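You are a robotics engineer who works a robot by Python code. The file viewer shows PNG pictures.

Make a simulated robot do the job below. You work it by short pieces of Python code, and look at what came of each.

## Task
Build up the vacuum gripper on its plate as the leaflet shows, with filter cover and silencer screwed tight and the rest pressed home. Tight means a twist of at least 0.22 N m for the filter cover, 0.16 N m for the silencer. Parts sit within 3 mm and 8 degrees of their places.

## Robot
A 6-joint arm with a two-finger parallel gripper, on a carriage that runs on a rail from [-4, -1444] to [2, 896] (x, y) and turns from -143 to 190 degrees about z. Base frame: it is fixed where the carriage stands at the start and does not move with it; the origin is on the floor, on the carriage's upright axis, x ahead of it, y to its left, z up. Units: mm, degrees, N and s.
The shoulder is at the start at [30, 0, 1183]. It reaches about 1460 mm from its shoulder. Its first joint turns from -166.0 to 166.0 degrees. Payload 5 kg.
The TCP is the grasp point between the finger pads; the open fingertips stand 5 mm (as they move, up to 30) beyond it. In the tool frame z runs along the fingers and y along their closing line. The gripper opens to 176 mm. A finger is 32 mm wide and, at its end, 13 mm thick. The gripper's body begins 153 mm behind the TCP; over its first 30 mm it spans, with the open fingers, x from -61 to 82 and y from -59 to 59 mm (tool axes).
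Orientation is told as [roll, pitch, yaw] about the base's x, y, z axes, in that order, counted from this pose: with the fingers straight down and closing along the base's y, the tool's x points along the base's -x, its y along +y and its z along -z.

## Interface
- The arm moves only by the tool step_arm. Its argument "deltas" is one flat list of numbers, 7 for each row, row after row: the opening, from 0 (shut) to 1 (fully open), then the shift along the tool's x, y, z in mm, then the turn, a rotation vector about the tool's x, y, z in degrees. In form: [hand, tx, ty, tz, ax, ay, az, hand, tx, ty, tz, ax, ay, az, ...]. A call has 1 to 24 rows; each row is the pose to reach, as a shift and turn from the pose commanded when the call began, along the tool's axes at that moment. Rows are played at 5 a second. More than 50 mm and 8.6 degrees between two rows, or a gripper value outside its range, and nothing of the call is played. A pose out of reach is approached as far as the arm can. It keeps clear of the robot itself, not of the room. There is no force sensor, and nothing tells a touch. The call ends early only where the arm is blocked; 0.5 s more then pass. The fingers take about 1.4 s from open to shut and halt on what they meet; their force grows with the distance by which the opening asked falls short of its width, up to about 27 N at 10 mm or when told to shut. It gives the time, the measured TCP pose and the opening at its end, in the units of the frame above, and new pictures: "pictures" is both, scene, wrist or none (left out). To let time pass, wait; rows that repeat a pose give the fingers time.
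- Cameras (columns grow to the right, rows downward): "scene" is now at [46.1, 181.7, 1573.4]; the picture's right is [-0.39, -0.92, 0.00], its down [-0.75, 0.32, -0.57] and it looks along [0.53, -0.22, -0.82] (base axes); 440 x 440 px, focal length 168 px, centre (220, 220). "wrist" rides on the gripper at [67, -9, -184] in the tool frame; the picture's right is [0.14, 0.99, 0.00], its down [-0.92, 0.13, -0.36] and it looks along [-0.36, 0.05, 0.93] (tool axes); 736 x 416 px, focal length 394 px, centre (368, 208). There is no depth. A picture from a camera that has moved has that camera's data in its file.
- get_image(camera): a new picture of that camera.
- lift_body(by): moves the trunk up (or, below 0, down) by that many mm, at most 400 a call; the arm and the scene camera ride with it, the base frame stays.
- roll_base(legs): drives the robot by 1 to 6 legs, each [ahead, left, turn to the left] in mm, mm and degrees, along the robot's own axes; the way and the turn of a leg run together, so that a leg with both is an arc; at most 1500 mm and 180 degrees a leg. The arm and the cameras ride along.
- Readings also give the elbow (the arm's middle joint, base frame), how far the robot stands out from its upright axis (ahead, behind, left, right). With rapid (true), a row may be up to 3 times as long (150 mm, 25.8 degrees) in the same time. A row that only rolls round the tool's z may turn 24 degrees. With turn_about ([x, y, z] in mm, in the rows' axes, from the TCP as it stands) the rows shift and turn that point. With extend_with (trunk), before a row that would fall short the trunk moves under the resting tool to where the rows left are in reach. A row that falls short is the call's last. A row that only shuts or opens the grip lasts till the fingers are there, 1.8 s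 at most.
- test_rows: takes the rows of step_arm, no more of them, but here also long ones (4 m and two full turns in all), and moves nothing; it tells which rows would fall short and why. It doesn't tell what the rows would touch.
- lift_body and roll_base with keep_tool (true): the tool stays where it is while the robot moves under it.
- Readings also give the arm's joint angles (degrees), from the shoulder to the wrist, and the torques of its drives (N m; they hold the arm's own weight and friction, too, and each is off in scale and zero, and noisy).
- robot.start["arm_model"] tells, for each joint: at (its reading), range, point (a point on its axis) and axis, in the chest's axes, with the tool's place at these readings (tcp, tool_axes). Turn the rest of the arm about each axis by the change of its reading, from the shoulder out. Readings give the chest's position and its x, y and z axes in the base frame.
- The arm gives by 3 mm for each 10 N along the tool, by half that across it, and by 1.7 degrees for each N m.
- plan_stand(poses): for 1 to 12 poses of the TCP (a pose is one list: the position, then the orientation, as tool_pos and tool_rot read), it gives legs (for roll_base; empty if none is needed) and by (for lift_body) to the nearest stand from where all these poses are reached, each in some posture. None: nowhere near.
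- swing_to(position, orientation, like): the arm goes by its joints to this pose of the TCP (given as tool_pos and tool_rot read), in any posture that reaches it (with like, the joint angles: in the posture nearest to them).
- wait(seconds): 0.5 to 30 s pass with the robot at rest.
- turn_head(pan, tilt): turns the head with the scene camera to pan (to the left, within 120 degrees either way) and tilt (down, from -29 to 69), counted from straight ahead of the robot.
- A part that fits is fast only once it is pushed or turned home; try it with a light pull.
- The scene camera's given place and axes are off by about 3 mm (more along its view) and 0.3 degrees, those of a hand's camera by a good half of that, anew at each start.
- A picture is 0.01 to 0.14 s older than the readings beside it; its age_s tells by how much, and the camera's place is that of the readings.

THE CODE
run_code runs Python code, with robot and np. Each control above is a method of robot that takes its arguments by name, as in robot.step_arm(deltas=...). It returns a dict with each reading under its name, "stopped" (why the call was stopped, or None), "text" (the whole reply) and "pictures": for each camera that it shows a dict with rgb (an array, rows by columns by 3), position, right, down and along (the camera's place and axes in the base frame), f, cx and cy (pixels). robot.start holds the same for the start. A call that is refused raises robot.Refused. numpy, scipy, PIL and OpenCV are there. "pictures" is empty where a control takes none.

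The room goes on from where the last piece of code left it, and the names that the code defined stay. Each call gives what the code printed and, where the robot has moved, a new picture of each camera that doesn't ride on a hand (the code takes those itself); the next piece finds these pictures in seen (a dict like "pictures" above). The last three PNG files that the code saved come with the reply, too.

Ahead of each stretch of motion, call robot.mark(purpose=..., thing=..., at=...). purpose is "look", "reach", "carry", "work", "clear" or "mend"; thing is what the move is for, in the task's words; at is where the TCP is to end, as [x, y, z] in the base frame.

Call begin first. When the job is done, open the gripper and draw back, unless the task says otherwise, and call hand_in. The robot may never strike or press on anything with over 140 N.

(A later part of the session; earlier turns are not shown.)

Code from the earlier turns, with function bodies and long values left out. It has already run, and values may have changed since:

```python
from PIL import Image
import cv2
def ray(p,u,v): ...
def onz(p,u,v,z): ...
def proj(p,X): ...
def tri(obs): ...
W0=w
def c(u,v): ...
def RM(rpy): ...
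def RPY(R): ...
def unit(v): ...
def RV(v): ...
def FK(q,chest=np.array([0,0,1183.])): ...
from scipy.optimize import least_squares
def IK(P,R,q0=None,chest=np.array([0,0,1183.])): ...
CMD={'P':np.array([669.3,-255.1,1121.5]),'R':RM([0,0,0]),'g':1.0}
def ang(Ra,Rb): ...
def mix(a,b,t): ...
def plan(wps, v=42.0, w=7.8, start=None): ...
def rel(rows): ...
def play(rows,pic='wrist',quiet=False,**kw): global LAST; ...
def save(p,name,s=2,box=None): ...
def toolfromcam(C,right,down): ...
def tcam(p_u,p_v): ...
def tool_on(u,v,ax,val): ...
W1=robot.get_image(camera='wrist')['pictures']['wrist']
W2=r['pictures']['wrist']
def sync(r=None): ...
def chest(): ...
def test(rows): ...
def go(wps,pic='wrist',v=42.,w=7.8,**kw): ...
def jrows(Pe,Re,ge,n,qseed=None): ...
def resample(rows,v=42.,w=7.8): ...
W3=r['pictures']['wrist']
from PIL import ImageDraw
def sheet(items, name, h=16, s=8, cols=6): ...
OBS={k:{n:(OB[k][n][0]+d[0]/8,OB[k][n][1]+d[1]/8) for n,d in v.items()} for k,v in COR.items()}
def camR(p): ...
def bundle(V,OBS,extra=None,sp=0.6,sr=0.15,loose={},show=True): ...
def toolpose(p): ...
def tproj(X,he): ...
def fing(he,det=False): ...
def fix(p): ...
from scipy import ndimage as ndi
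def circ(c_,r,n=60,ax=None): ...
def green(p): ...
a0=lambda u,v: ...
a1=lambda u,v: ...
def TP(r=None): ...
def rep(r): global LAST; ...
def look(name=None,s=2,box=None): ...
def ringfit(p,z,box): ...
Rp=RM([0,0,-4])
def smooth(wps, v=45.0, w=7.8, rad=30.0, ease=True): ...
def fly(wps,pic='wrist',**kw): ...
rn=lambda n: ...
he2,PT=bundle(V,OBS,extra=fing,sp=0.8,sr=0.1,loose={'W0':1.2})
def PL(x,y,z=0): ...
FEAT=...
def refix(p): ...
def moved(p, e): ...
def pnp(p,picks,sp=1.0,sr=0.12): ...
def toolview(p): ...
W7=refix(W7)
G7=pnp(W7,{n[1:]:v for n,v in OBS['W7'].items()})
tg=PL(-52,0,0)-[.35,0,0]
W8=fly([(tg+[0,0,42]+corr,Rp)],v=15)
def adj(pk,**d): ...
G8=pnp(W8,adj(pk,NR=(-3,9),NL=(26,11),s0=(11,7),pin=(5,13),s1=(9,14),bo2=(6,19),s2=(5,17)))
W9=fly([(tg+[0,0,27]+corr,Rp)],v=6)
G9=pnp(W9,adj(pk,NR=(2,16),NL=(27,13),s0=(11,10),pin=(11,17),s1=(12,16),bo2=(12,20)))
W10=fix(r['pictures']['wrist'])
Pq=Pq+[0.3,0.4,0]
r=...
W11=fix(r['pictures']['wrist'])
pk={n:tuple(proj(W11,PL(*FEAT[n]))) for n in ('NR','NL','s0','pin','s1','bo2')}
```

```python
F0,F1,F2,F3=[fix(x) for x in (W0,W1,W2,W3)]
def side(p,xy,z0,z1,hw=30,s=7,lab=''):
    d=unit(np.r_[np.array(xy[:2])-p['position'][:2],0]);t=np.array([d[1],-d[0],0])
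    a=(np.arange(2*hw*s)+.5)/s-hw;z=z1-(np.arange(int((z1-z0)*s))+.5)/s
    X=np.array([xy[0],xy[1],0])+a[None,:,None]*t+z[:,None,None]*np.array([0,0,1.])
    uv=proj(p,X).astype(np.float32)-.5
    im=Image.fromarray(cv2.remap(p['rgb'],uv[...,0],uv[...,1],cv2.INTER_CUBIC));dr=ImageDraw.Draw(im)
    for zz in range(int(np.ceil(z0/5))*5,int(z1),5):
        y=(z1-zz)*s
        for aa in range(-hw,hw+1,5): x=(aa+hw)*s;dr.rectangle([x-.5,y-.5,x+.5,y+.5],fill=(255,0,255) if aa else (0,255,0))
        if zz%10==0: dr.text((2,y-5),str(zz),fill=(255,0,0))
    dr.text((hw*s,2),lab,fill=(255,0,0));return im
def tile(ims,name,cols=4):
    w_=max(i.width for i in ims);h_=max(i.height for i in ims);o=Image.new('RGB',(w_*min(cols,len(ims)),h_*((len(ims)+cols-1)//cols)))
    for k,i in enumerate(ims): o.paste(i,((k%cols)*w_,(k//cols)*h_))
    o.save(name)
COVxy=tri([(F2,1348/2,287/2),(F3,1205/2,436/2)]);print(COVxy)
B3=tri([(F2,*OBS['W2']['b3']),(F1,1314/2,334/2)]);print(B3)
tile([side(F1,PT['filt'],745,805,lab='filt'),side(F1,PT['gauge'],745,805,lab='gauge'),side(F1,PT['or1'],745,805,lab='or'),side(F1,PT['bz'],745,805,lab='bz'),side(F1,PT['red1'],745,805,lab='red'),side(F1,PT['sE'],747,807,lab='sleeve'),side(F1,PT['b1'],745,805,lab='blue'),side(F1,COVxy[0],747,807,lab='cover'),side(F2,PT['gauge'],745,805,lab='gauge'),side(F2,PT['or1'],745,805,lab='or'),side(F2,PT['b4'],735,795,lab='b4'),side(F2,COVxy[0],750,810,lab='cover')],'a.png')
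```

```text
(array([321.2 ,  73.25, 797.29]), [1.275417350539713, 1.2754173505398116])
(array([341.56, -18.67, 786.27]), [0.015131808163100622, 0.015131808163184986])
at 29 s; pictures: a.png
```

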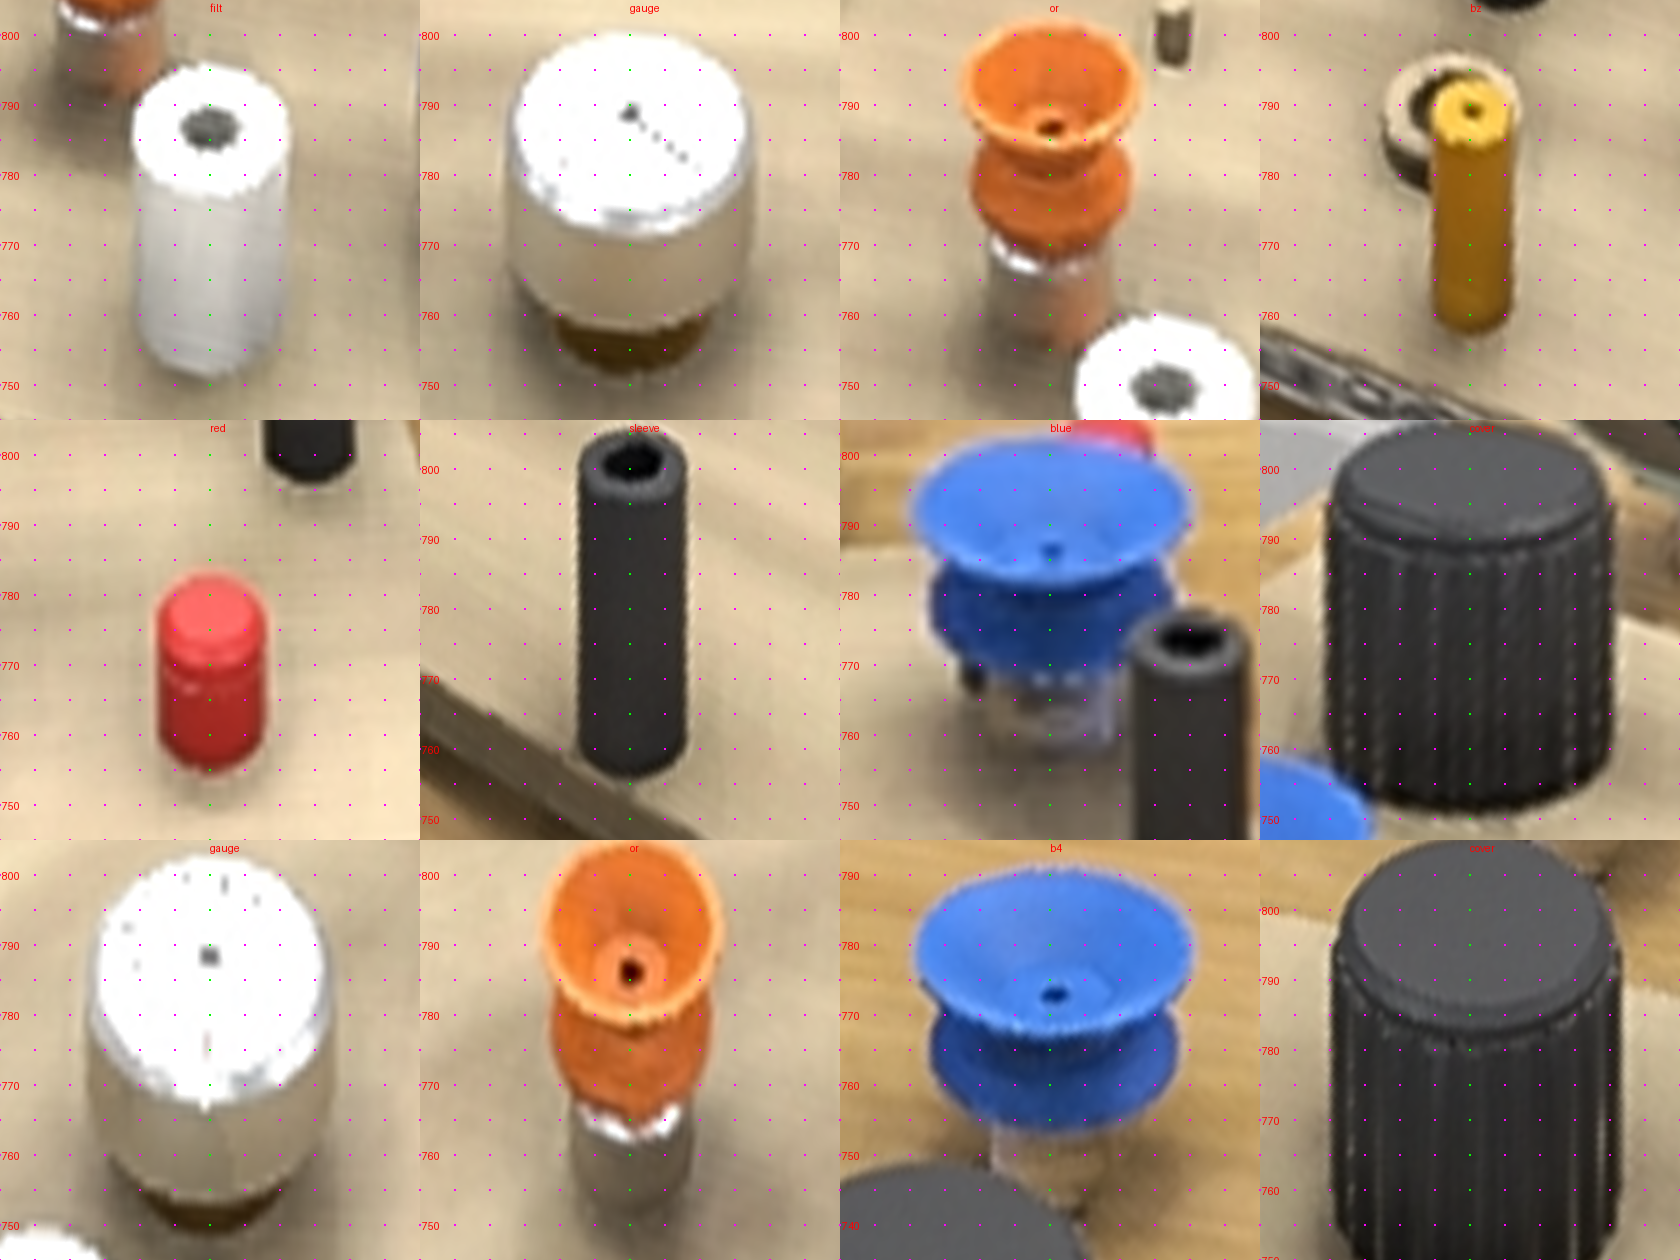

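```python
robot.mark(purpose='reach',thing='filter element',at=[563.1,-97.9,801])
Rf=RM([0,0,-22])
corrB=np.array([0,-0.5,2.])
W12=fly([(CMD['P']+[0,0,45],Rp,35),([880,25,905],Rp,33),([600,-85,870],Rf,30),(np.array([563.1,-97.9,828])+corrB,Rf,30)])
save(W12,'w.png')
def hole(p,X,r):
    return proj(p,circ(X,r))
sheet([(W12,*proj(W12,PT['filt']),'f',np.r_[hole(W12,PT['filt'],11),hole(W12,PT['filt'],4.3)])],'a.png',h=40,s=10)
```

```text
t 31.6 pos [563.39 -97.77 827.22] rpy [  0.17  -0.07 -21.99] err [ 0.29  0.63 -2.78]  | read [561.8, -97.5, 828.3] [0.2, 0.0, -22.0] grip 29.8 q [-31.4, 54.0, 0.0, 122.5, 2.4, 3.3, 51.0] tq [0.79, -90.83, -1.57, -15.07, -0.2, -0.43, -0.05]
at 32 s; pictures: scene, w.png, a.png
```

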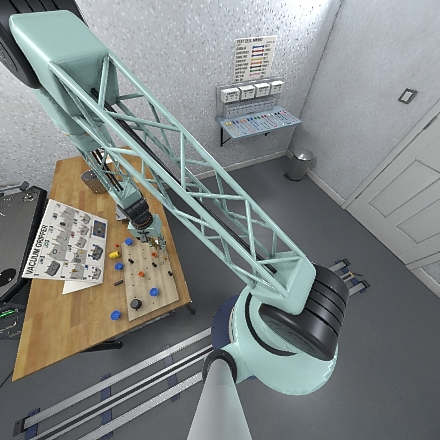

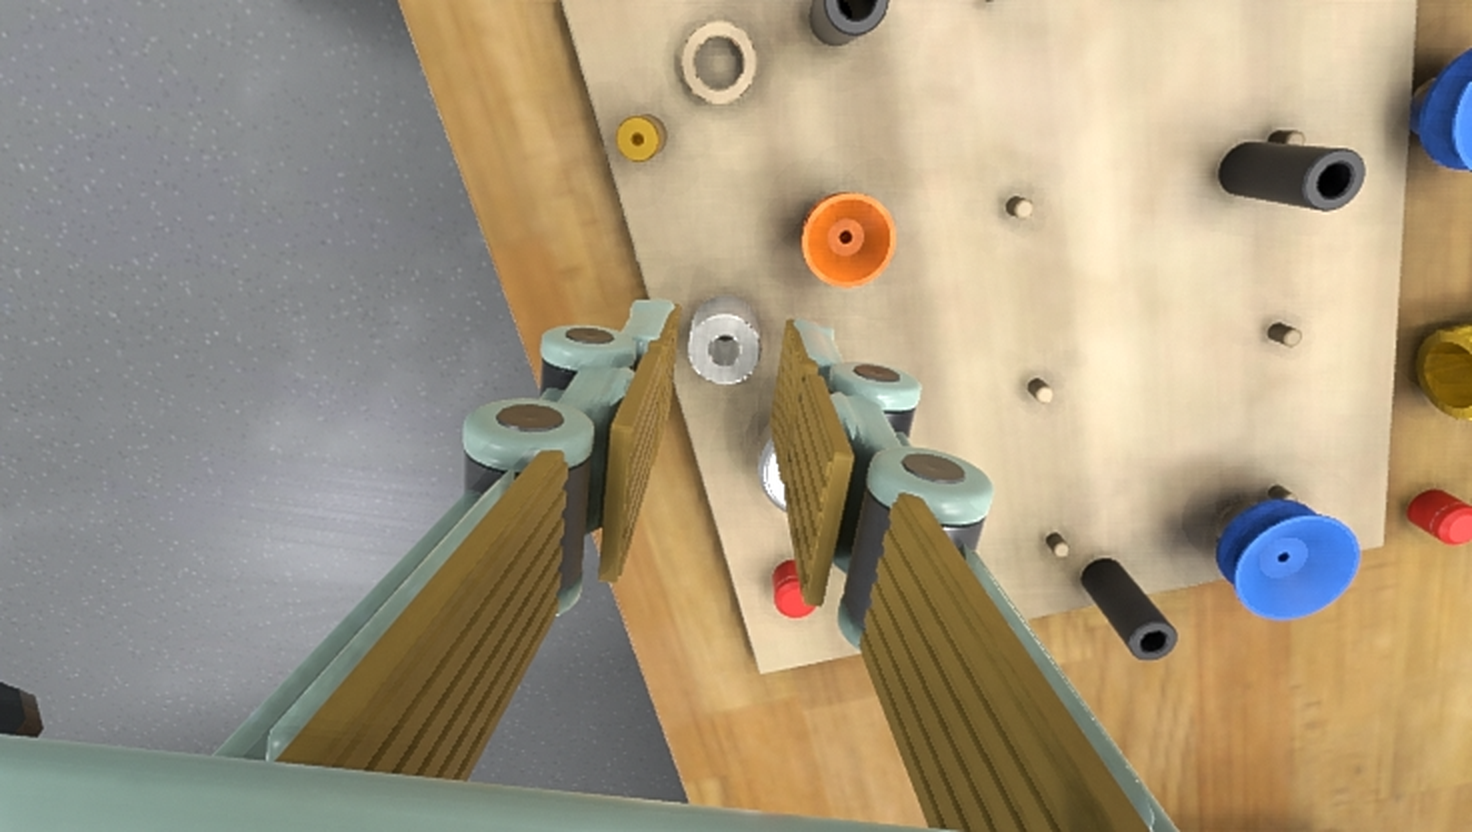

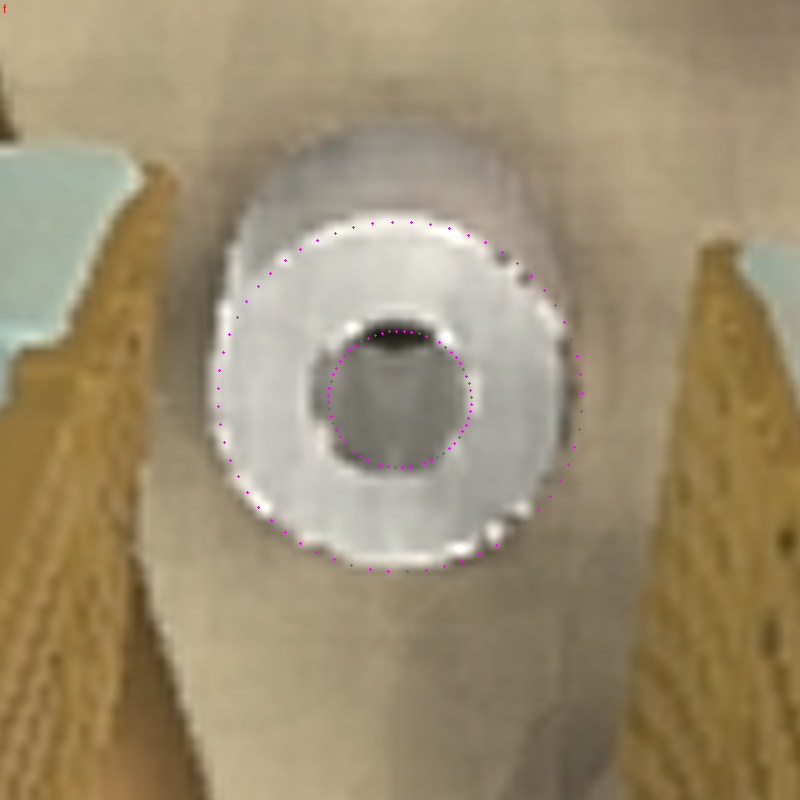

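```python
def samp(a,uv): 
    return np.stack([ndi.map_coordinates(a[...,k],[uv[...,1]-.5,uv[...,0]-.5],order=1,mode='nearest') for k in range(3)],-1)
def edges(p,U,N,rng=2.5):
    a=ndi.gaussian_filter(p['rgb'].astype(float),(.5,.5,0));t=np.arange(-rng-.5,rng+.51,.25)
    S=samp(a,U[:,None]+t[None,:,None]*N[:,None]);g=np.linalg.norm(S[:,4:]-S[:,:-4],axis=2);tt=t[2:-2]
    i=g.argmax(1);gm=g.max(1);wt=np.clip(g-.7*gm[:,None],0,None)*(abs(tt[None]-tt[i][:,None])<1.3);off=(wt*tt).sum(1)/np.maximum(wt.sum(1),1e-9)
    return off,gm*((i>0)&(i<len(tt)-1))
def cpts(p,c_,r,ax=None,n=72):
    X=circ(c_,r,n,ax);U=proj(p,X);T=np.roll(U,-1,0)-np.roll(U,1,0);N=np.stack([T[:,1],-T[:,0]],1);N/=np.linalg.norm(N,axis=1)[:,None]
    if ((U-U.mean(0))*N).sum()<0: N=-N
    return U,N
def cfit(p,c0,circles,rng=3.,freeR=True,ax=None,show=None,sel=None):
    # circles: (dz,r); fits the centre's x,y (in the view's frame) at a fixed z
    c0=np.array(c0,float);x=np.zeros(2+len(circles));A=np.array([0,0,1.]) if ax is None else unit(ax)
    def model(x):
        o=[cpts(p,c0+[x[0],x[1],0]+A*c_[0],c_[1]+x[2+i],ax) for i,c_ in enumerate(circles)]
        return np.vstack([a for a,b in o]),np.vstack([b for a,b in o])
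    for it,rg in enumerate((rng,rng*.7,1.5,1.2)):
        U,N=model(x);off,g=edges(p,U,N,rg);E=U+N*off[:,None];w_=np.clip(g/25,0,1)*(g>6)
        if sel is not None: w_=w_*sel(U,N)
        f=lambda x:np.r_[((model(x)[0]-E)*N).sum(1)*w_/.3,x[2:]/(.3 if freeR else .01),x[:2]/5]
        x=least_squares(f,x,loss='cauchy').x
    c_=c0+[x[0],x[1],0];U=model(x)[0]
    print('cfit',c_,'r',[round(cc[1]+x[2+i],2) for i,cc in enumerate(circles)])
    if show is not None: show.append((p,*U.mean(0),'',U[::2]))
    return c_
def descend_close(P,R,g_open,g_close,v=14):
    rows=smooth([(P,R,g_open)],v=v);rows+=[(np.array(P,float),R,g_close/176)]
    assert test(rows);r=play(rows);p=fix(r['pictures']['wrist']);p['P'],p['R']=toolpose(p['raw']);return p
sh=[];cf=cfit(W12,PT['filt'],[(0,11),(0,4.6)],show=sh)
tgt=np.r_[cf[:2],801]+(CMD['P']-W12['P'])
W13=descend_close(tgt,Rf,30,10)
print('top in tool z',W13['P'][2]-786)
ih=cfit(toolview(W13),[0,0,15],[(0,11),(0,4.6)],show=sh);sheet(sh,'a.png',h=35,s=9)
```

```text
cfit [562.8  -98.59 786.07] r [np.float64(10.8), np.float64(4.76)]
t 33.3 pos [561.65 -99.18 801.  ] rpy [  0.11   0.01 -22.02] err [-0.86  0.04 -2.78]  | read [563.9, -100.1, 802.6] [0.1, 0.0, -22.0] grip 21.8 q [-31.3, 56.5, 0.0, 121.9, 4.2, 1.5, 49.1] tq [0.86, -92.15, -1.25, -14.36, -0.23, -0.58, -0.02] 
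top in tool z 15.00432846466515
cfit [ 0.34 -0.1  15.  ] r [np.float64(10.73), np.float64(5.0)]
at 33 s; pictures: scene, a.png
```

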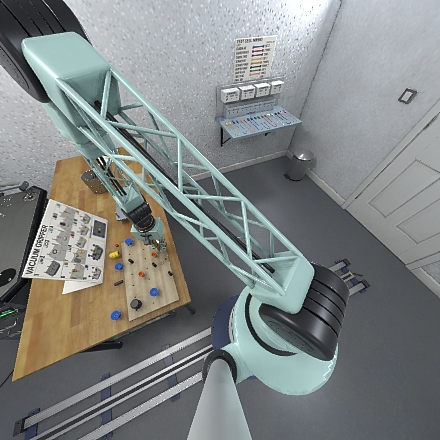

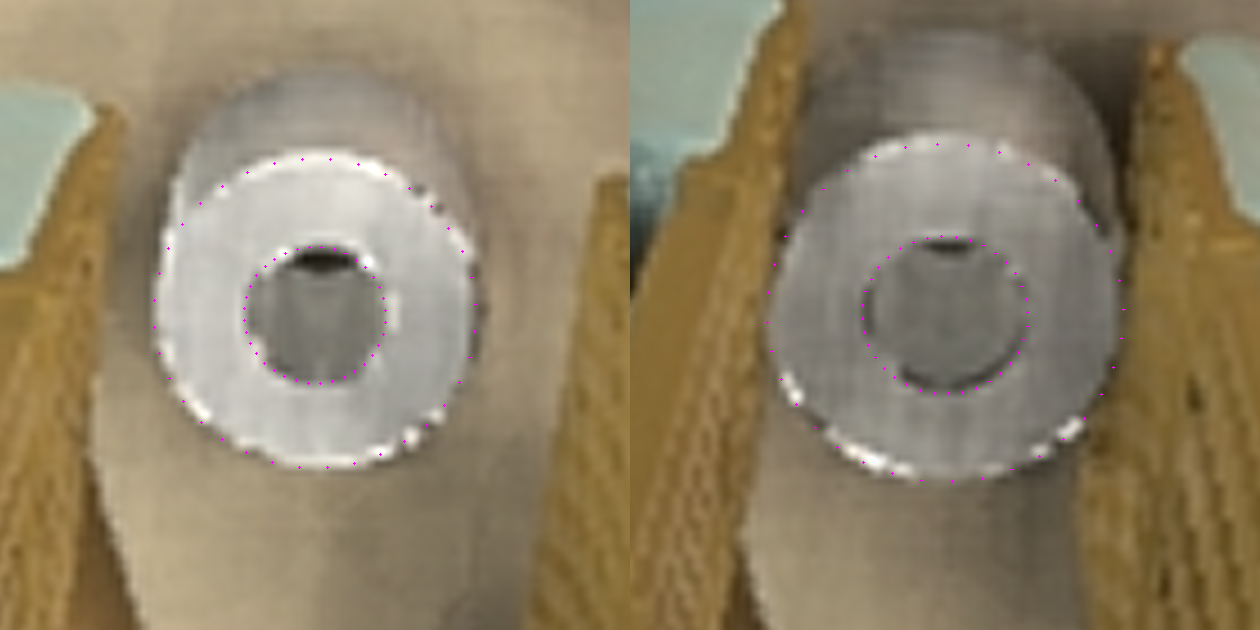

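```python
from scipy.spatial import ConvexHull
def hullmask(m,U):
    h=cv2.convexHull(np.round((U-.5)*16).astype(np.int32));cv2.fillConvexPoly(m,h,1,shift=4)
def handmask(g,held=None):
    tv=toolview(W0);m=np.zeros((416,736),np.uint8)
    def box(xs,yz): return np.array([[x,y,z] for x in xs for y,z in yz])
    h=g/2
    for s in (-1,1):
        for B in (box((-17,17),[(h-1,30),(h+14,30),(h-1,-20),(h+16,-20)]),box((-21,21),[(h,-5),(h+33,-5),(h+36,-35),(h-1,-35)]),box((-22,22),[(h-1,-20),(h+36,-20),(h+45,-85),(h+2,-85)]),box((-24,24),[(h+2,-75),(h+45,-75),(62,-150),(8,-150)])):
            hullmask(m,proj(tv,B*[1,s,1]))
    hullmask(m,np.array([[0,365],[490,412],[0,416],[490,416.]]))
    if held: hullmask(m,proj(tv,np.vstack([circ([0,0,z],held[2]+1) for z in held[:2]])))
    return cv2.dilate(m,np.ones((5,5),np.uint8))
def sil(p,base,prof,ax=(0,0,1.),step=2.):
    A=unit(ax);X=np.vstack([circ(np.array(base)+A*z,r,48,A) for z,r in prof]);U=proj(p,X);h=ConvexHull(U).vertices
    out=[];Ns=[];carry=0
    for i,j in zip(h,np.roll(h,-1)):
        d=U[j]-U[i];L=np.linalg.norm(d);n=np.array([d[1],-d[0]])/L
        t=carry
        while t<L: out.append(X[i]+(X[j]-X[i])*t/L);Ns.append(n);t+=step
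        carry=t-L
    return np.array(out),np.array(Ns)
def outline(a,b,r,step=4):
    P=[];N=[]
    for k,(sx,sy) in enumerate(((1,1),(-1,1),(-1,-1),(1,-1))):
        for t in np.linspace(0,np.pi/2,7)+k*np.pi/2: P.append([sx*(a-r)+r*np.cos(t),sy*(b-r)+r*np.sin(t),0]);N.append([np.cos(t),np.sin(t),0])
    for s in (-1,1):
        for x in np.linspace(-a+r,a-r,56): P.append([x,s*b,0]);N.append([0,s,0])
        for y in np.linspace(-b+r,b-r,34): P.append([s*a,y,0]);N.append([s,0,0])
    return np.array(P),np.array(N)
OUT=[130.,80.,16.]
SOL={n:(FEAT[n][:2],[(0,4),(FEAT[n][2]-1.2,4),(FEAT[n][2],2.8)]) for n in FEAT if n not in('pin','bo2')}
OCC={}
def platepts(p,out=None):
    Po,No=outline(*(out if out is not None else OUT));X=np.array([PL(*x) for x in Po]);X2=np.array([PL(*x) for x in Po+No*.5])
    U=proj(p,X);T=proj(p,np.array([PL(*x) for x in Po+.5*No[:,[1,0,2]]*[-1,1,1]]))-U;N=np.stack([T[:,1],-T[:,0]],1);N/=np.linalg.norm(N,axis=1)[:,None]
    Xs=[X];Ns=[N];tag=['o']*len(X)
    for n,(xy,prof) in SOL.items():
        if (PL(*xy,25)-p['position'])@p['along']<60: continue
        x_,n_=sil(p,PL(*xy,0),prof);Xs.append(x_);Ns.append(n_);tag+=[n]*len(x_)
    return np.vstack(Xs),np.vstack(Ns),np.array(tag)
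def locate(p,g,held=None,show='loc.png',sp=1.2,sr=.1,box=None):
    m=handmask(g,held);e=np.zeros(6)
    for rg in (4,2.5,1.5,1.2):
        q=moved(p,e);X,N,tag=platepts(q);U=proj(q,X)
        ok=(U[:,0]>4)&(U[:,0]<731)&(U[:,1]>4)&(U[:,1]<411)&((X-q['position'])@q['along']>50);ui=np.clip(U,0,[735,415]).astype(int);ok&=m[ui[:,1],ui[:,0]]==0
        for n,(xy,prof) in {**SOL,**OCC}.items():
            mm=np.zeros_like(m);c_=PL(*xy,0);hullmask(mm,proj(q,np.vstack([circ(c_+[0,0,z],r+1.5,24) for z,r in prof])))
            far=np.linalg.norm((X-q['position'])[:,:2],axis=1)>np.linalg.norm((c_-q['position'])[:2])
            ok&=~((mm[ui[:,1],ui[:,0]]>0)&(tag!=n)&(far|(tag=='o')))
        X,N,U=X[ok],N[ok],U[ok];off,gm=edges(p,U,N,rg);E=U+N*off[:,None];w_=np.clip(gm/30,0,1)*(gm>8)
        f=lambda e:np.r_[((proj(moved(p,e),X)-E)*N).sum(1)*w_/.35*.5,e[:3]/sp,e[3:]/sr]
        e=least_squares(f,e,loss='cauchy',f_scale=.5).x if False else least_squares(lambda e:np.r_[np.sign(f(e)[:-6])*np.sqrt(.25*np.log1p(f(e)[:-6]**2/.25)),f(e)[-6:]],e).x
    q=moved(p,e);res=((proj(q,X)-E)*N).sum(1)[w_>.5]
    print('locate',e,'n',len(res),'mad %.2f'%np.median(abs(res)),'TCP',q['P'],'rpy',RPY(q['R']),'corr',CMD['P']-q['P'])
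    if show:
        im=Image.fromarray(p['rgb']).resize((1472,832),Image.BICUBIC);d=ImageDraw.Draw(im)
        for (u,v),ww in zip(proj(q,X)*2,w_): d.point([u,v],fill=(255,0,255) if ww>.5 else (0,0,255))
        (im.crop([2*b for b in box]) if box else im).save(show)
    return q
# outline size from the three pictures already located
for G,gg in ((G7,42),(G8,42),(G9,42)):
    m=handmask(gg);out=np.array(OUT)
    for rg in (6,3,1.5):
        X,N,tag=platepts(G,out);U=proj(G,X);ui=np.clip(U,0,[735,415]).astype(int);ok=(tag=='o')&(m[ui[:,1],ui[:,0]]==0)&(U[:,1]>4)&(U[:,1]<411)
        off,gm=edges(G,U[ok],N[ok],rg);E=U[ok]+N[ok]*off[:,None];n_o=(tag=='o').sum()
        out=least_squares(lambda o:((proj(G,np.array([PL(*x) for x in outline(*o)[0]]))[ok[:n_o]]-E)*N[ok]).sum(1)*(gm>8),out,loss='cauchy',f_scale=.4).x
    print(out)
```

```text
[129.09  79.1   15.84]
[129.1   78.93  15.79]
[129.24  78.68  15.7 ]
at 33 s; pictures: none, as the robot has not moved
```

```python
OUT=[129.1,78.9,15.8]
for Wx,G in ((W7,G7),(W8,G8),(W9,G9)):
    q=locate(Wx,42,show=None);print('   vs manual',q['P']-G['P'])
robot.mark(purpose='carry',thing='filter element',at=PL(-52,0,52).tolist())
def tcp_for(xy_z,ih,R):
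    # TCP place that puts the held point ih (tool axes) on xy_z
    return np.array(xy_z,float)-R@np.array(ih,float)
corrP=np.array([0.3,-0.9,3.5])
ihb=np.array([ih[0],ih[1],41.])
hov=tcp_for(PL(-52,0,25+6),ihb,Rp)
W14=fly([(CMD['P']+[0,0,62],Rf),([800,5,912],Rp),([912,33,905],Rp),(hov+corrP,Rp)])
G14=locate(W14,22,(15,41,11));sh=[]
ih=cfit(toolview(W14),[0,0,15],[(0,11),(0,4.6)],show=sh);sheet(sh,'a.png',h=35,s=9);print(hov)
```

```text
locate [-0.49  0.13  0.85  0.07 -0.14 -0.04] n 261 mad 0.21 TCP [927.79  35.98 865.31] rpy [ 0.19  0.   -4.09] corr [-365.28 -135.21  -61.52]
   vs manual [-0.17 -0.11  0.39]
locate [-0.35 -0.61 -1.36  0.04 -0.08  0.02] n 237 mad 0.24 TCP [926.71  34.78 841.38] rpy [ 0.28  0.01 -4.09] corr [-364.2  -134.01  -37.6 ]
   vs manual [-0.13 -0.12  0.41]
locate [-0.38 -0.7  -0.81  0.06 -0.04 -0.05] n 221 mad 0.25 TCP [926.69  33.83 828.52] rpy [ 0.16  0.04 -4.1 ] corr [-364.18 -133.06  -24.74]
   vs manual [-0.   -0.04  0.65]
t 36.2 pos [928.84  32.16 873.11] rpy [ 0.24  0.03 -3.81] err [ 0.86 -1.38 -1.89]  | read [929.7, 32.3, 873.7] [0.3, 0.2, -3.8] grip 21.8 q [-26.8, 68.7, 0.0, 61.6, 0.5, 49.7, 30.3] tq [0.58, -118.89, -1.32, -30.11, -0.24, 0.04, -0.05] 
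locate [-0.57 -0.22 -0.94  0.08 -0.06  0.04] n 234 mad 0.25 TCP [928.27  31.94 872.17] rpy [ 0.32 -0.03 -3.77] corr [-0.29  1.6   2.83]
cfit [ 0.57 -0.08 15.  ] r [np.float64(10.37), np.float64(4.48)]
[927.68  34.44 871.5 ]
at 36 s; pictures: scene, loc.png, a.png
```

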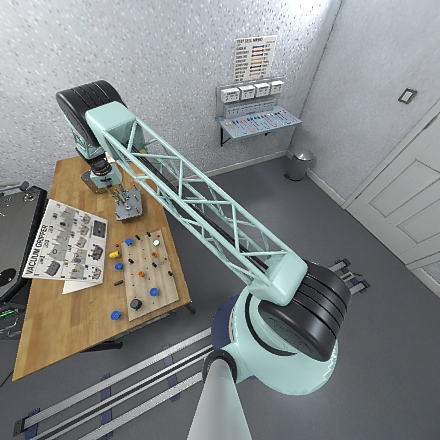

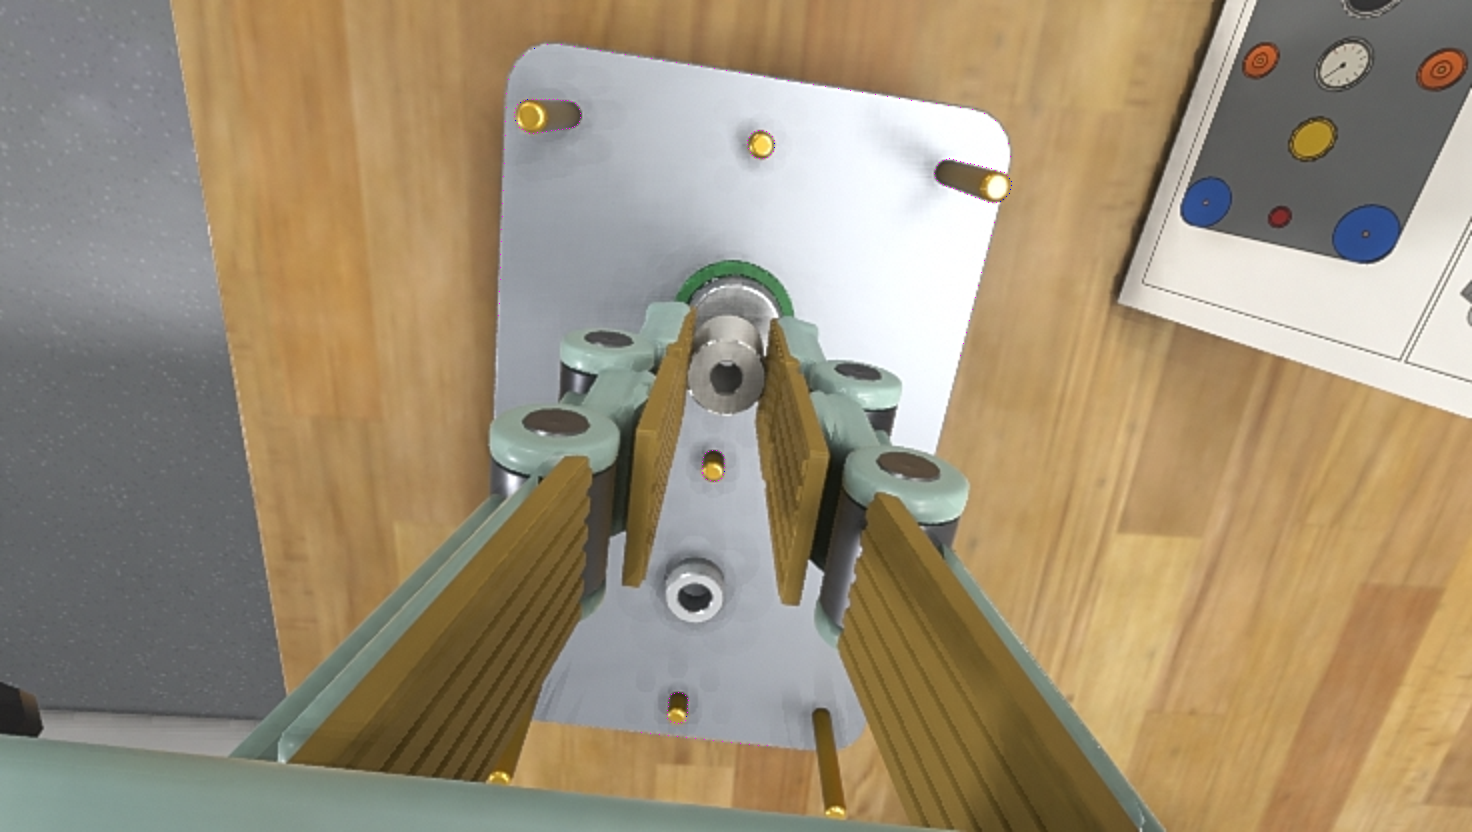

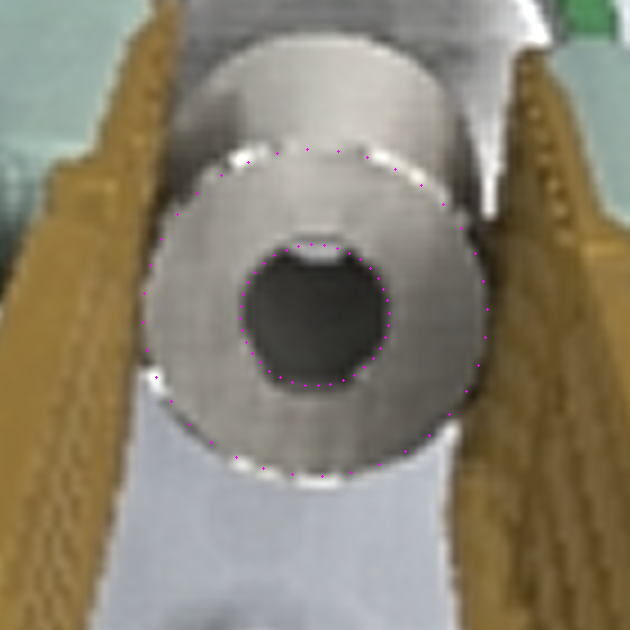

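```python
ihb=np.array([.5,-.1,41.])
def aim(G,target,ihb,R=None,gain=1.):
    R=CMD['R'] if R is None else R
    d=np.array(target)-(G['P']+G['R']@ihb);print('part to target',d);return CMD['P']+d*[gain,gain,1]
W15=fly([(aim(G14,PL(-52,0,26.5),ihb),Rp)],v=10);G15=locate(W15,22,(15,41,11),show=None);_=aim(G15,PL(-52,0,25),ihb)
```

```text
part to target [-0.46  2.26 -5.17]
t 36.9 pos [928.55  34.62 866.87] rpy [ 0.07 -0.05 -3.78] err [ 1.03 -1.19 -2.96]  | read [928.4, 35.3, 868.7] [0.2, 0.2, -3.8] grip 21.8 q [-27.0, 69.1, 0.0, 61.4, 0.4, 49.5, 30.6] tq [1.13, -121.89, -1.49, -29.0, -0.15, -0.37, -0.02] 
locate [-1.02  0.15  0.17  0.07 -0.03 -0.01] n 237 mad 0.19 TCP [927.53  34.76 867.04] rpy [ 0.15 -0.07 -3.8 ] corr [-0.02  1.04  2.79]
part to target [ 0.25 -0.43 -1.54]
at 37 s; pictures: scene
```

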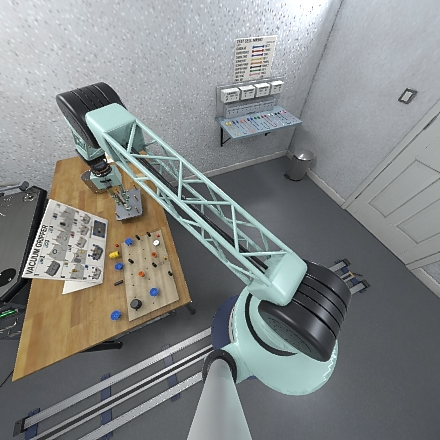

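```python
robot.mark(purpose='work',thing='filter element',at=PL(-52,0,52).tolist())
Pt=aim(G15,PL(-52,0,11-5),ihb);Pt[1]-=.3
W16=fly([(Pt,Rp)],v=5);G16=locate(W16,22,(15,41,11),show=None);_=aim(G16,PL(-52,0,11),ihb)
sh=[];ih=cfit(toolview(W16),[0,0,15],[(0,11),(0,4.6)],show=sh);save(W16,'a.png',s=7,box=(305,125,425,240))
```

```text
part to target [  0.25  -0.43 -20.54]
t 38.2 pos [928.92  33.45 852.51] rpy [ 0.11  0.18 -3.82] err [ 1.15 -1.62  3.22]  | read [928.3, 33.6, 853.8] [0.2, 0.3, -3.8] grip 21.8 q [-27.0, 70.2, 0.0, 60.9, 0.4, 49.0, 30.5] tq [0.89, -107.03, -1.35, -24.85, -0.16, -1.25, -0.03] 
locate [-1.38  0.71 -0.97  0.06 -0.11  0.03] n 243 mad 0.19 TCP [927.54  34.17 851.54] rpy [ 0.17  0.07 -3.79] corr [ 0.23  0.9  -2.26]
part to target [ 0.35  0.14 -0.05]
cfit [ 0.71 -0.07 15.  ] r [np.float64(10.43), np.float64(4.52)]
at 38 s; pictures: scene, a.png
```

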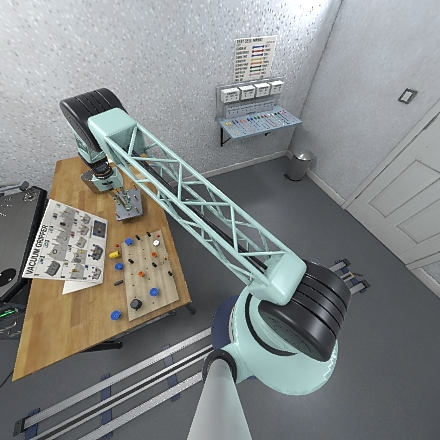

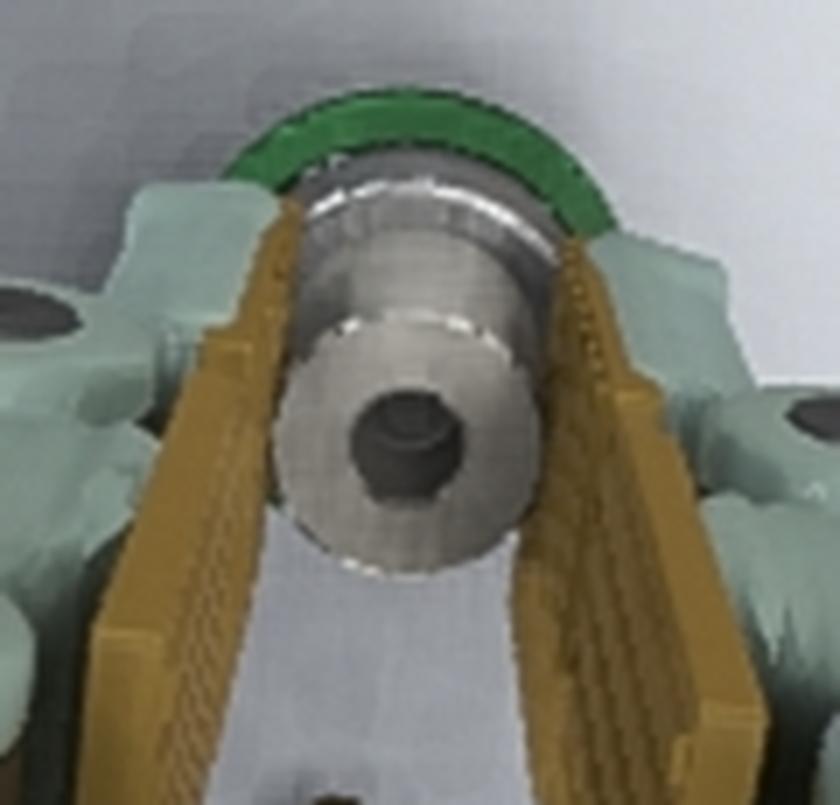

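```python
Pq=CMD['P'].copy()
def playp(rows):
    r=play(rows);p=fix(r['pictures']['wrist']);p['P'],p['R']=toolpose(p['raw']);return p
W17=playp(plan([(Pq+[0,0,5],Rp,20.5),(Pq+[0,0,9],Rp,20.5,2)]));G17=locate(W17,22,(15,41,11),show=None);_=aim(G17,PL(-52,0,11),ihb)
ih=cfit(toolview(W17),[0,0,15],[(0,11),(0,4.6)],show=sh);save(W17,'a.png',s=7,box=(305,125,425,240))
```

```text
t 39.5 pos [927.9   34.44 854.41] rpy [ 0.08  0.09 -3.81] err [ 0.13 -0.63 -3.88]  | read [928.5, 34.8, 856.4] [0.2, 0.2, -3.8] grip 21.8 q [-27.0, 69.9, 0.0, 61.2, 0.3, 49.1, 30.6] tq [0.78, -123.44, -1.38, -28.63, -0.22, -0.54, 0.0] 
locate [-0.48 -0.02  1.07  0.07 -0.09  0.01] n 242 mad 0.21 TCP [927.42  34.42 855.48] rpy [ 0.15  0.01 -3.8 ] corr [0.35 0.65 2.81]
part to target [ 0.42 -0.1  -3.98]
cfit [ 1.27  0.07 15.  ] r [np.float64(10.51), np.float64(4.48)]
at 39 s; pictures: scene, a.png
```

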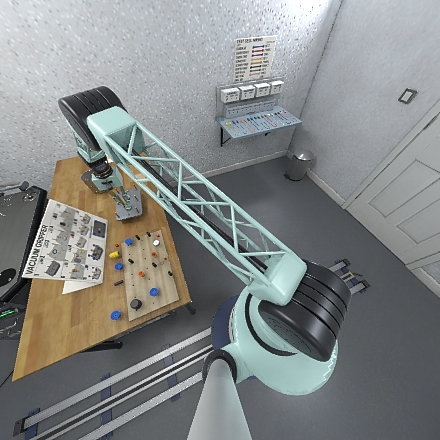

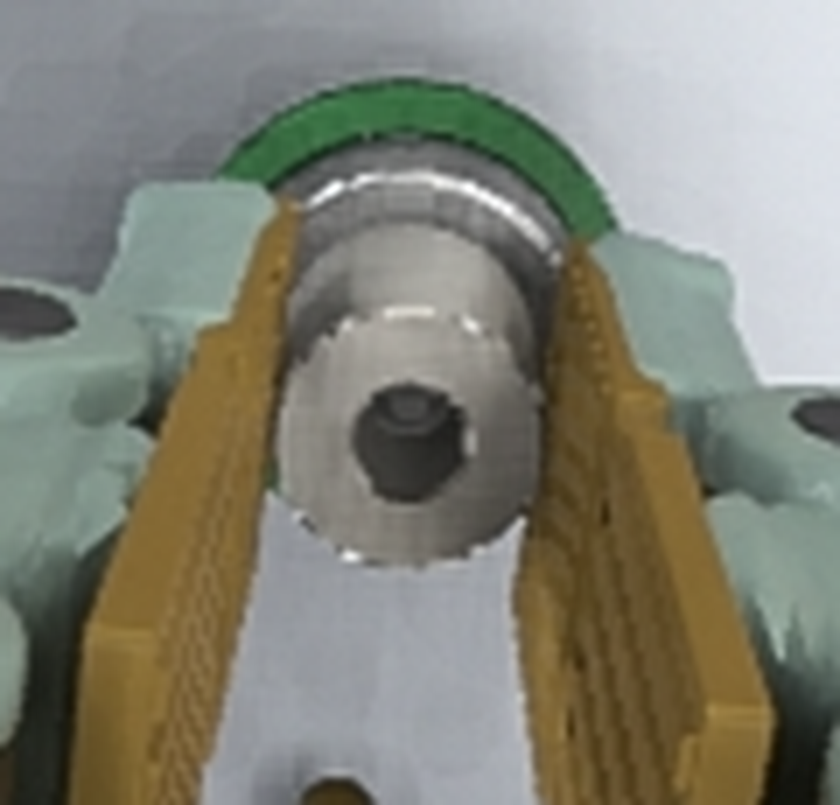

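```python
W18=playp(plan([(CMD['P'],Rp,10),(Pq+[0,0,-1],Rp,10,4)]));G18=locate(W18,22,(15,41,11),show=None)
ih=cfit(toolview(W18),[0,0,17],[(0,10.5),(0,4.5)]);save(W18,'a.png',s=7,box=(305,125,425,240))
```

```text
t 40.9 pos [928.25  32.95 852.67] rpy [ 0.1   0.04 -3.69] err [ 0.48 -2.12  4.38]  | read [929.2, 34.1, 854.3] [0.1, 0.1, -3.8] grip 21.2 q [-27.0, 70.2, 0.0, 60.8, 0.2, 49.1, 30.6] tq [0.48, -99.75, -1.54, -25.53, 0.14, -1.12, -0.02] 
locate [-0.51  1.64  0.12  0.08 -0.1  -0.04] n 246 mad 0.23 TCP [927.73  34.59 852.79] rpy [ 0.19 -0.05 -3.73] corr [ 0.04  0.48 -4.5 ]
cfit [ 0.28 -0.07 17.  ] r [np.float64(10.44), np.float64(4.5)]
at 41 s; pictures: scene, a.png
```

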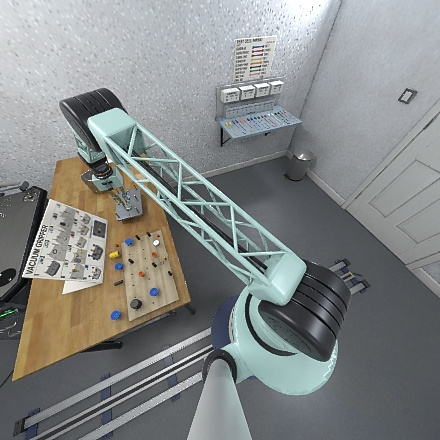

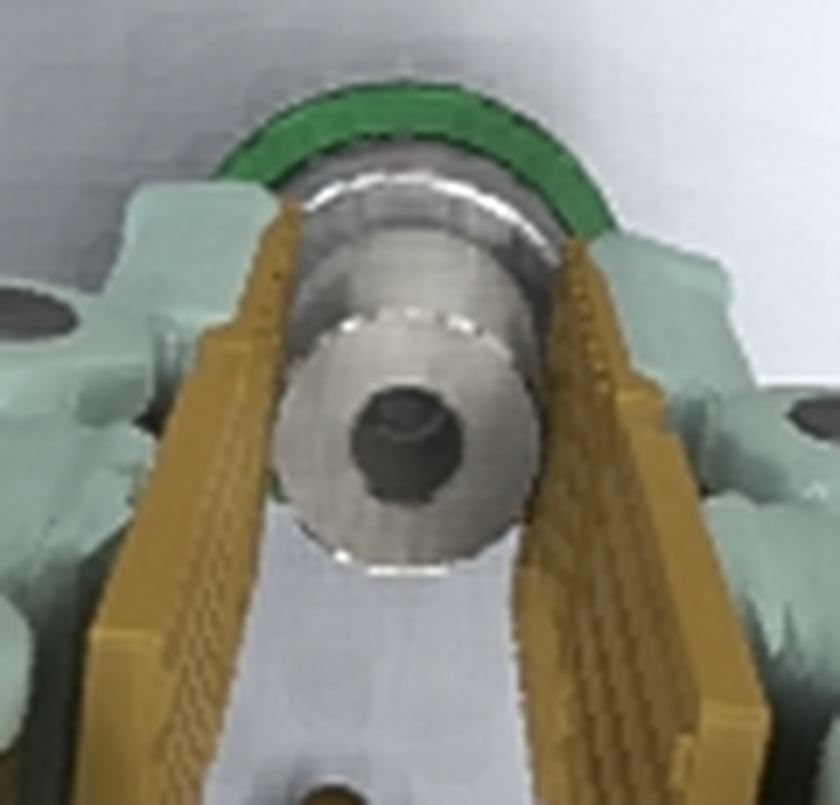

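```python
OCC['filter']=((-52,0),[(0,21),(4,21),(37,11)])
robot.mark(purpose='clear',thing='filter element',at=(CMD['P']+[0,0,45]).tolist())
def release(dz,g,**kw):
    play(plan([(CMD['P']+[0,0,dz],None,None,50),(None,None,g)]),None,quiet=True)
release(6.5,34)
COV=np.array([321.2,73.3,797.]);Rc=RM([0,0,95])
robot.mark(purpose='reach',thing='filter cover',at=[321.2,73.3,803])
W19=fly([(CMD['P']+[0,0,45],Rp,42),([860,40,912],RM([0,0,5]),56),([370,70,870],RM([0,0,90]),56),(COV+[0,0,45+2.8],Rc,56)])
sh=[];cf=cfit(W19,COV,[(0,18.3)],show=sh,rng=4);sheet(sh,'a.png',h=50,s=8);save(W19,'w.png')
```

```text
t 46.3 pos [321.25  72.52 844.07] rpy [-0.11 -0.16 94.84] err [ 0.05 -0.78 -0.73]  | read [321.4, 71.9, 844.7] [-0.1, 0.0, 94.8] grip 55.6 q [-59.7, 51.8, 0.0, 129.1, 3.9, -1.0, -39.0] tq [1.18, -86.59, -1.55, -13.57, 0.17, -0.57, -0.14] 
cfit [321.27  74.57 797.  ] r [np.float64(18.39)]
at 46 s; pictures: scene, a.png, w.png
```

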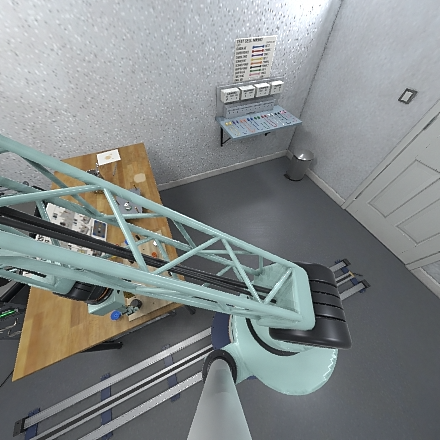

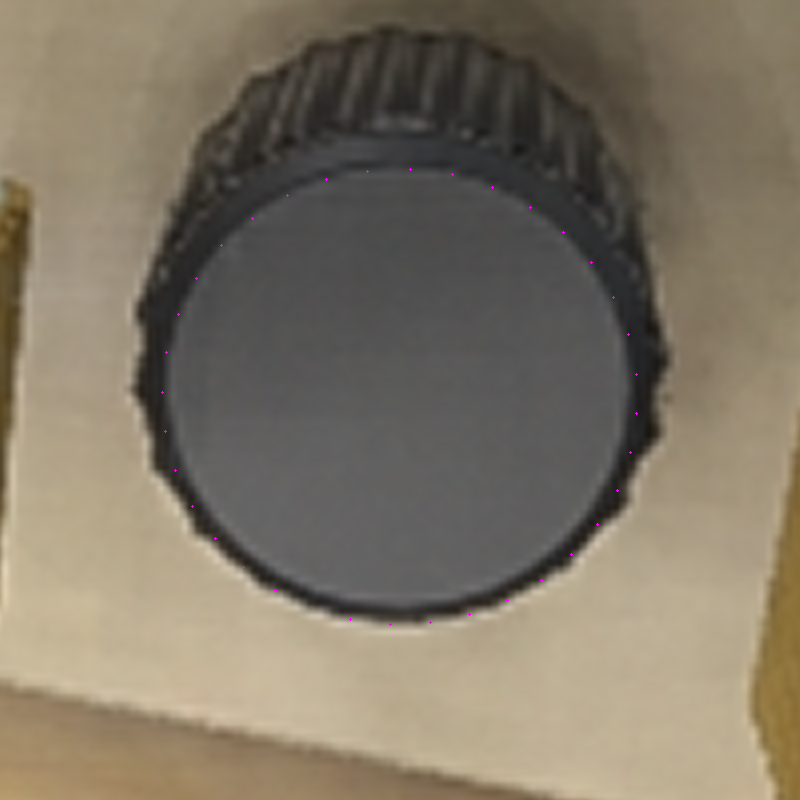

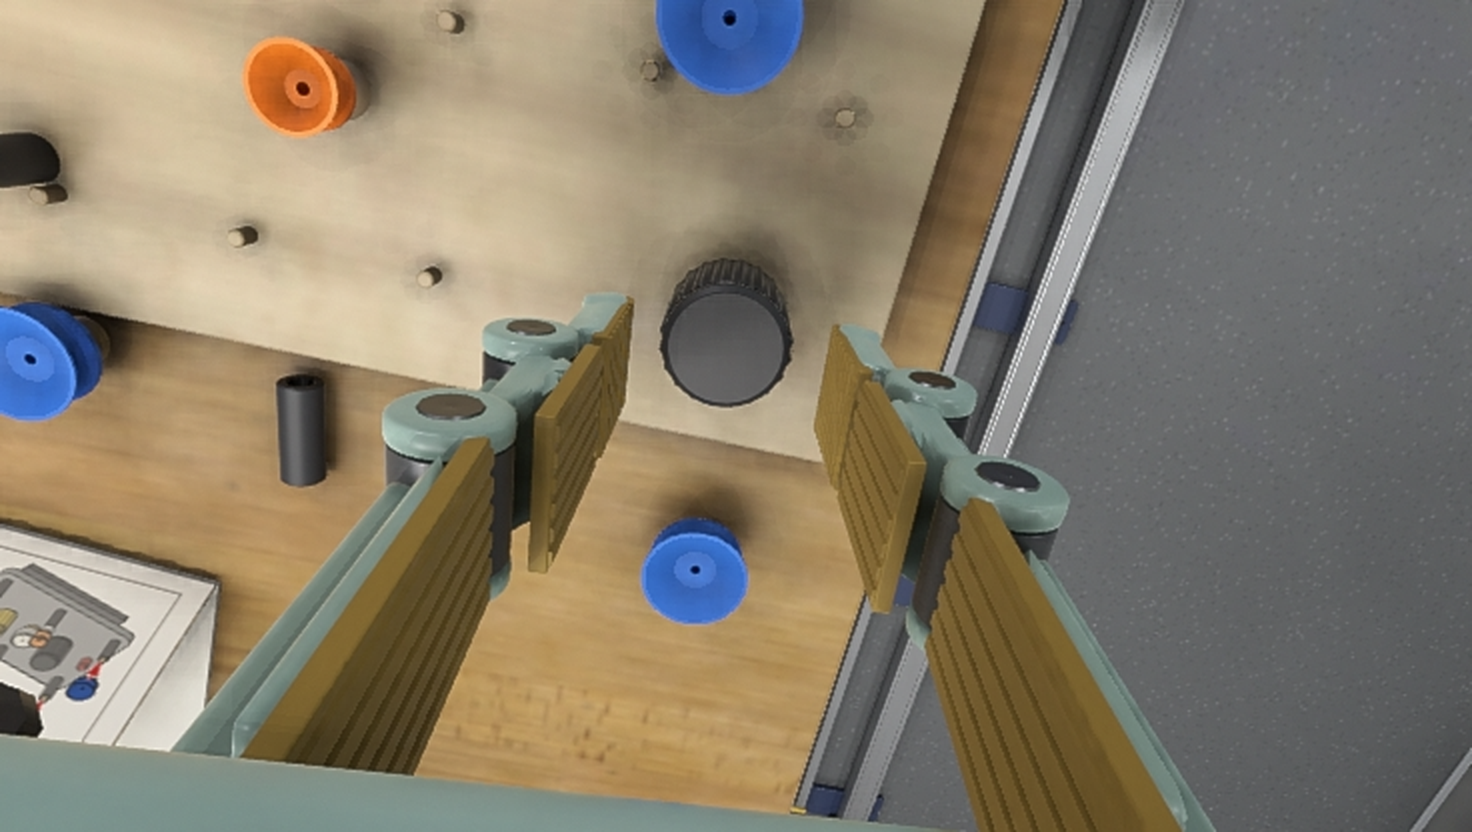

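```python
POL=[0]
def edges(p,U,N,rng=2.5):
    a=ndi.gaussian_filter(p['rgb'].astype(float),(.5,.5,0));t=np.arange(-rng-.5,rng+.51,.25)
    S=samp(a,U[:,None]+t[None,:,None]*N[:,None]);D=S[:,4:]-S[:,:-4];tt=t[2:-2]
    g=np.linalg.norm(D,axis=2) if not np.any(POL[0]) else np.clip(D@(unit([1,1,1])*POL[0] if np.isscalar(POL[0]) else unit(POL[0])),0,None)
    i=g.argmax(1);gm=g.max(1);wt=np.clip(g-.7*gm[:,None],0,None)*(abs(tt[None]-tt[i][:,None])<1.3);off=(wt*tt).sum(1)/np.maximum(wt.sum(1),1e-9)
    return off,gm*((i>0)&(i<len(tt)-1))
def cfitp(pol,*a,**k):
    POL[0]=pol
    try: return cfit(*a,**k)
    finally: POL[0]=0
sh=[];o=[]
for p_ in (W19,F3,F2):
    c_=cfitp(-1,p_,COV,[(0,17.8)],show=sh,rng=4);o.append((p_,*proj(p_,c_)))
print(tri(o));sheet(sh,'a.png',h=45,s=5)
print(tri([(W19,730/2,19/2),(F2,*OBS['W2']['b3'])]),tri([(W19,695/2,570/2),(F3,*OBS['W3']['b4'])]),tri([(W19,30/2,359/2),(F0,*OBS['W0']['b2'])]),onz(W19,303/2,88.5/2,786))
```

```text
cfit [321.57  73.74 797.  ] r [np.float64(17.74)]
cfit [322.77  74.58 797.  ] r [np.float64(17.73)]
cfit [322.38  72.65 797.  ] r [np.float64(18.29)]
(array([322.1 ,  73.87, 796.88]), [0.5452552008937138, 0.8512887876644999, 0.6196253908506798])
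(array([340.79, -17.13, 784.6 ]), [0.25225831927861075, 0.25225831927861975]) (array([312.95, 169.57, 772.24]), [0.0732769052175519, 0.0732769052176526]) (array([550.52, 135.41, 775.38]), [0.02694304781445415, 0.026943047814481612]) [456.5   27.38 786.  ]
at 46 s; pictures: a.png
```

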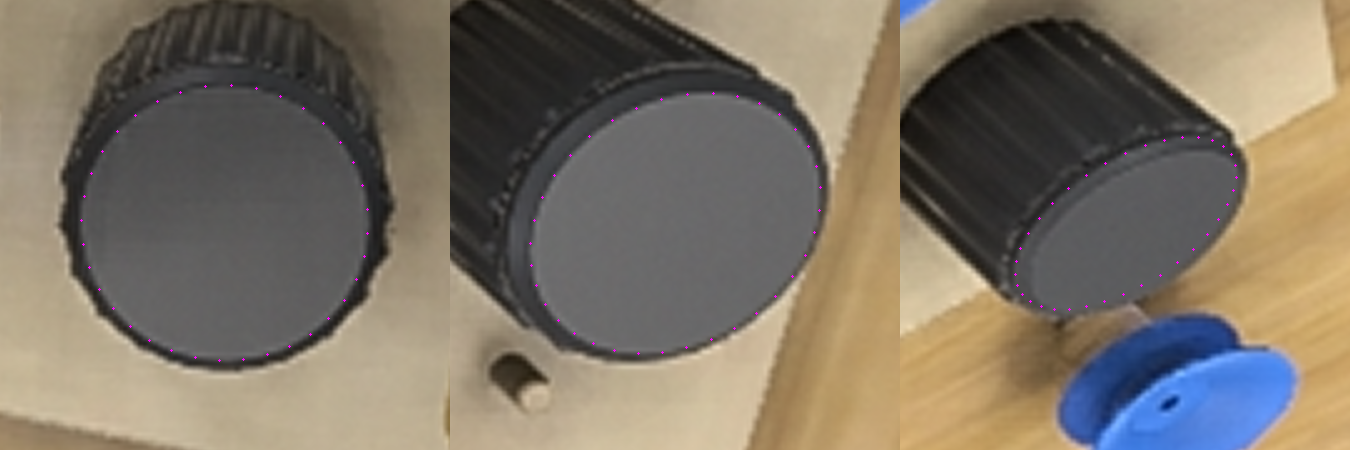

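```python
corr=CMD['P']-W19['P'];corr[2]=1.8
W20=descend_close(np.array([321.57,73.74,803])+corr,Rc,54,28)
sh=[];zt=W20['P'][2]-797.3;ih=cfitp(-1,toolview(W20),[0,0,zt],[(0,17.8)],show=sh);sheet(sh,'a.png',h=55,s=7)
```

```text
t 48.0 pos [322.12  73.66 803.54] rpy [-0.04  0.05 95.15] err [ 0.6  -0.86 -1.26]  | read [322.4, 75.2, 804.0] [0.0, 0.0, 95.2] grip 40.5 q [-59.7, 55.9, 0.0, 127.7, 1.3, -3.6, -36.9] tq [0.94, -88.77, -1.13, -12.4, -0.25, -0.5, 0.0] 
cfit [-0.34  0.06  6.24] r [np.float64(17.79)]
at 48 s; pictures: scene, a.png
```

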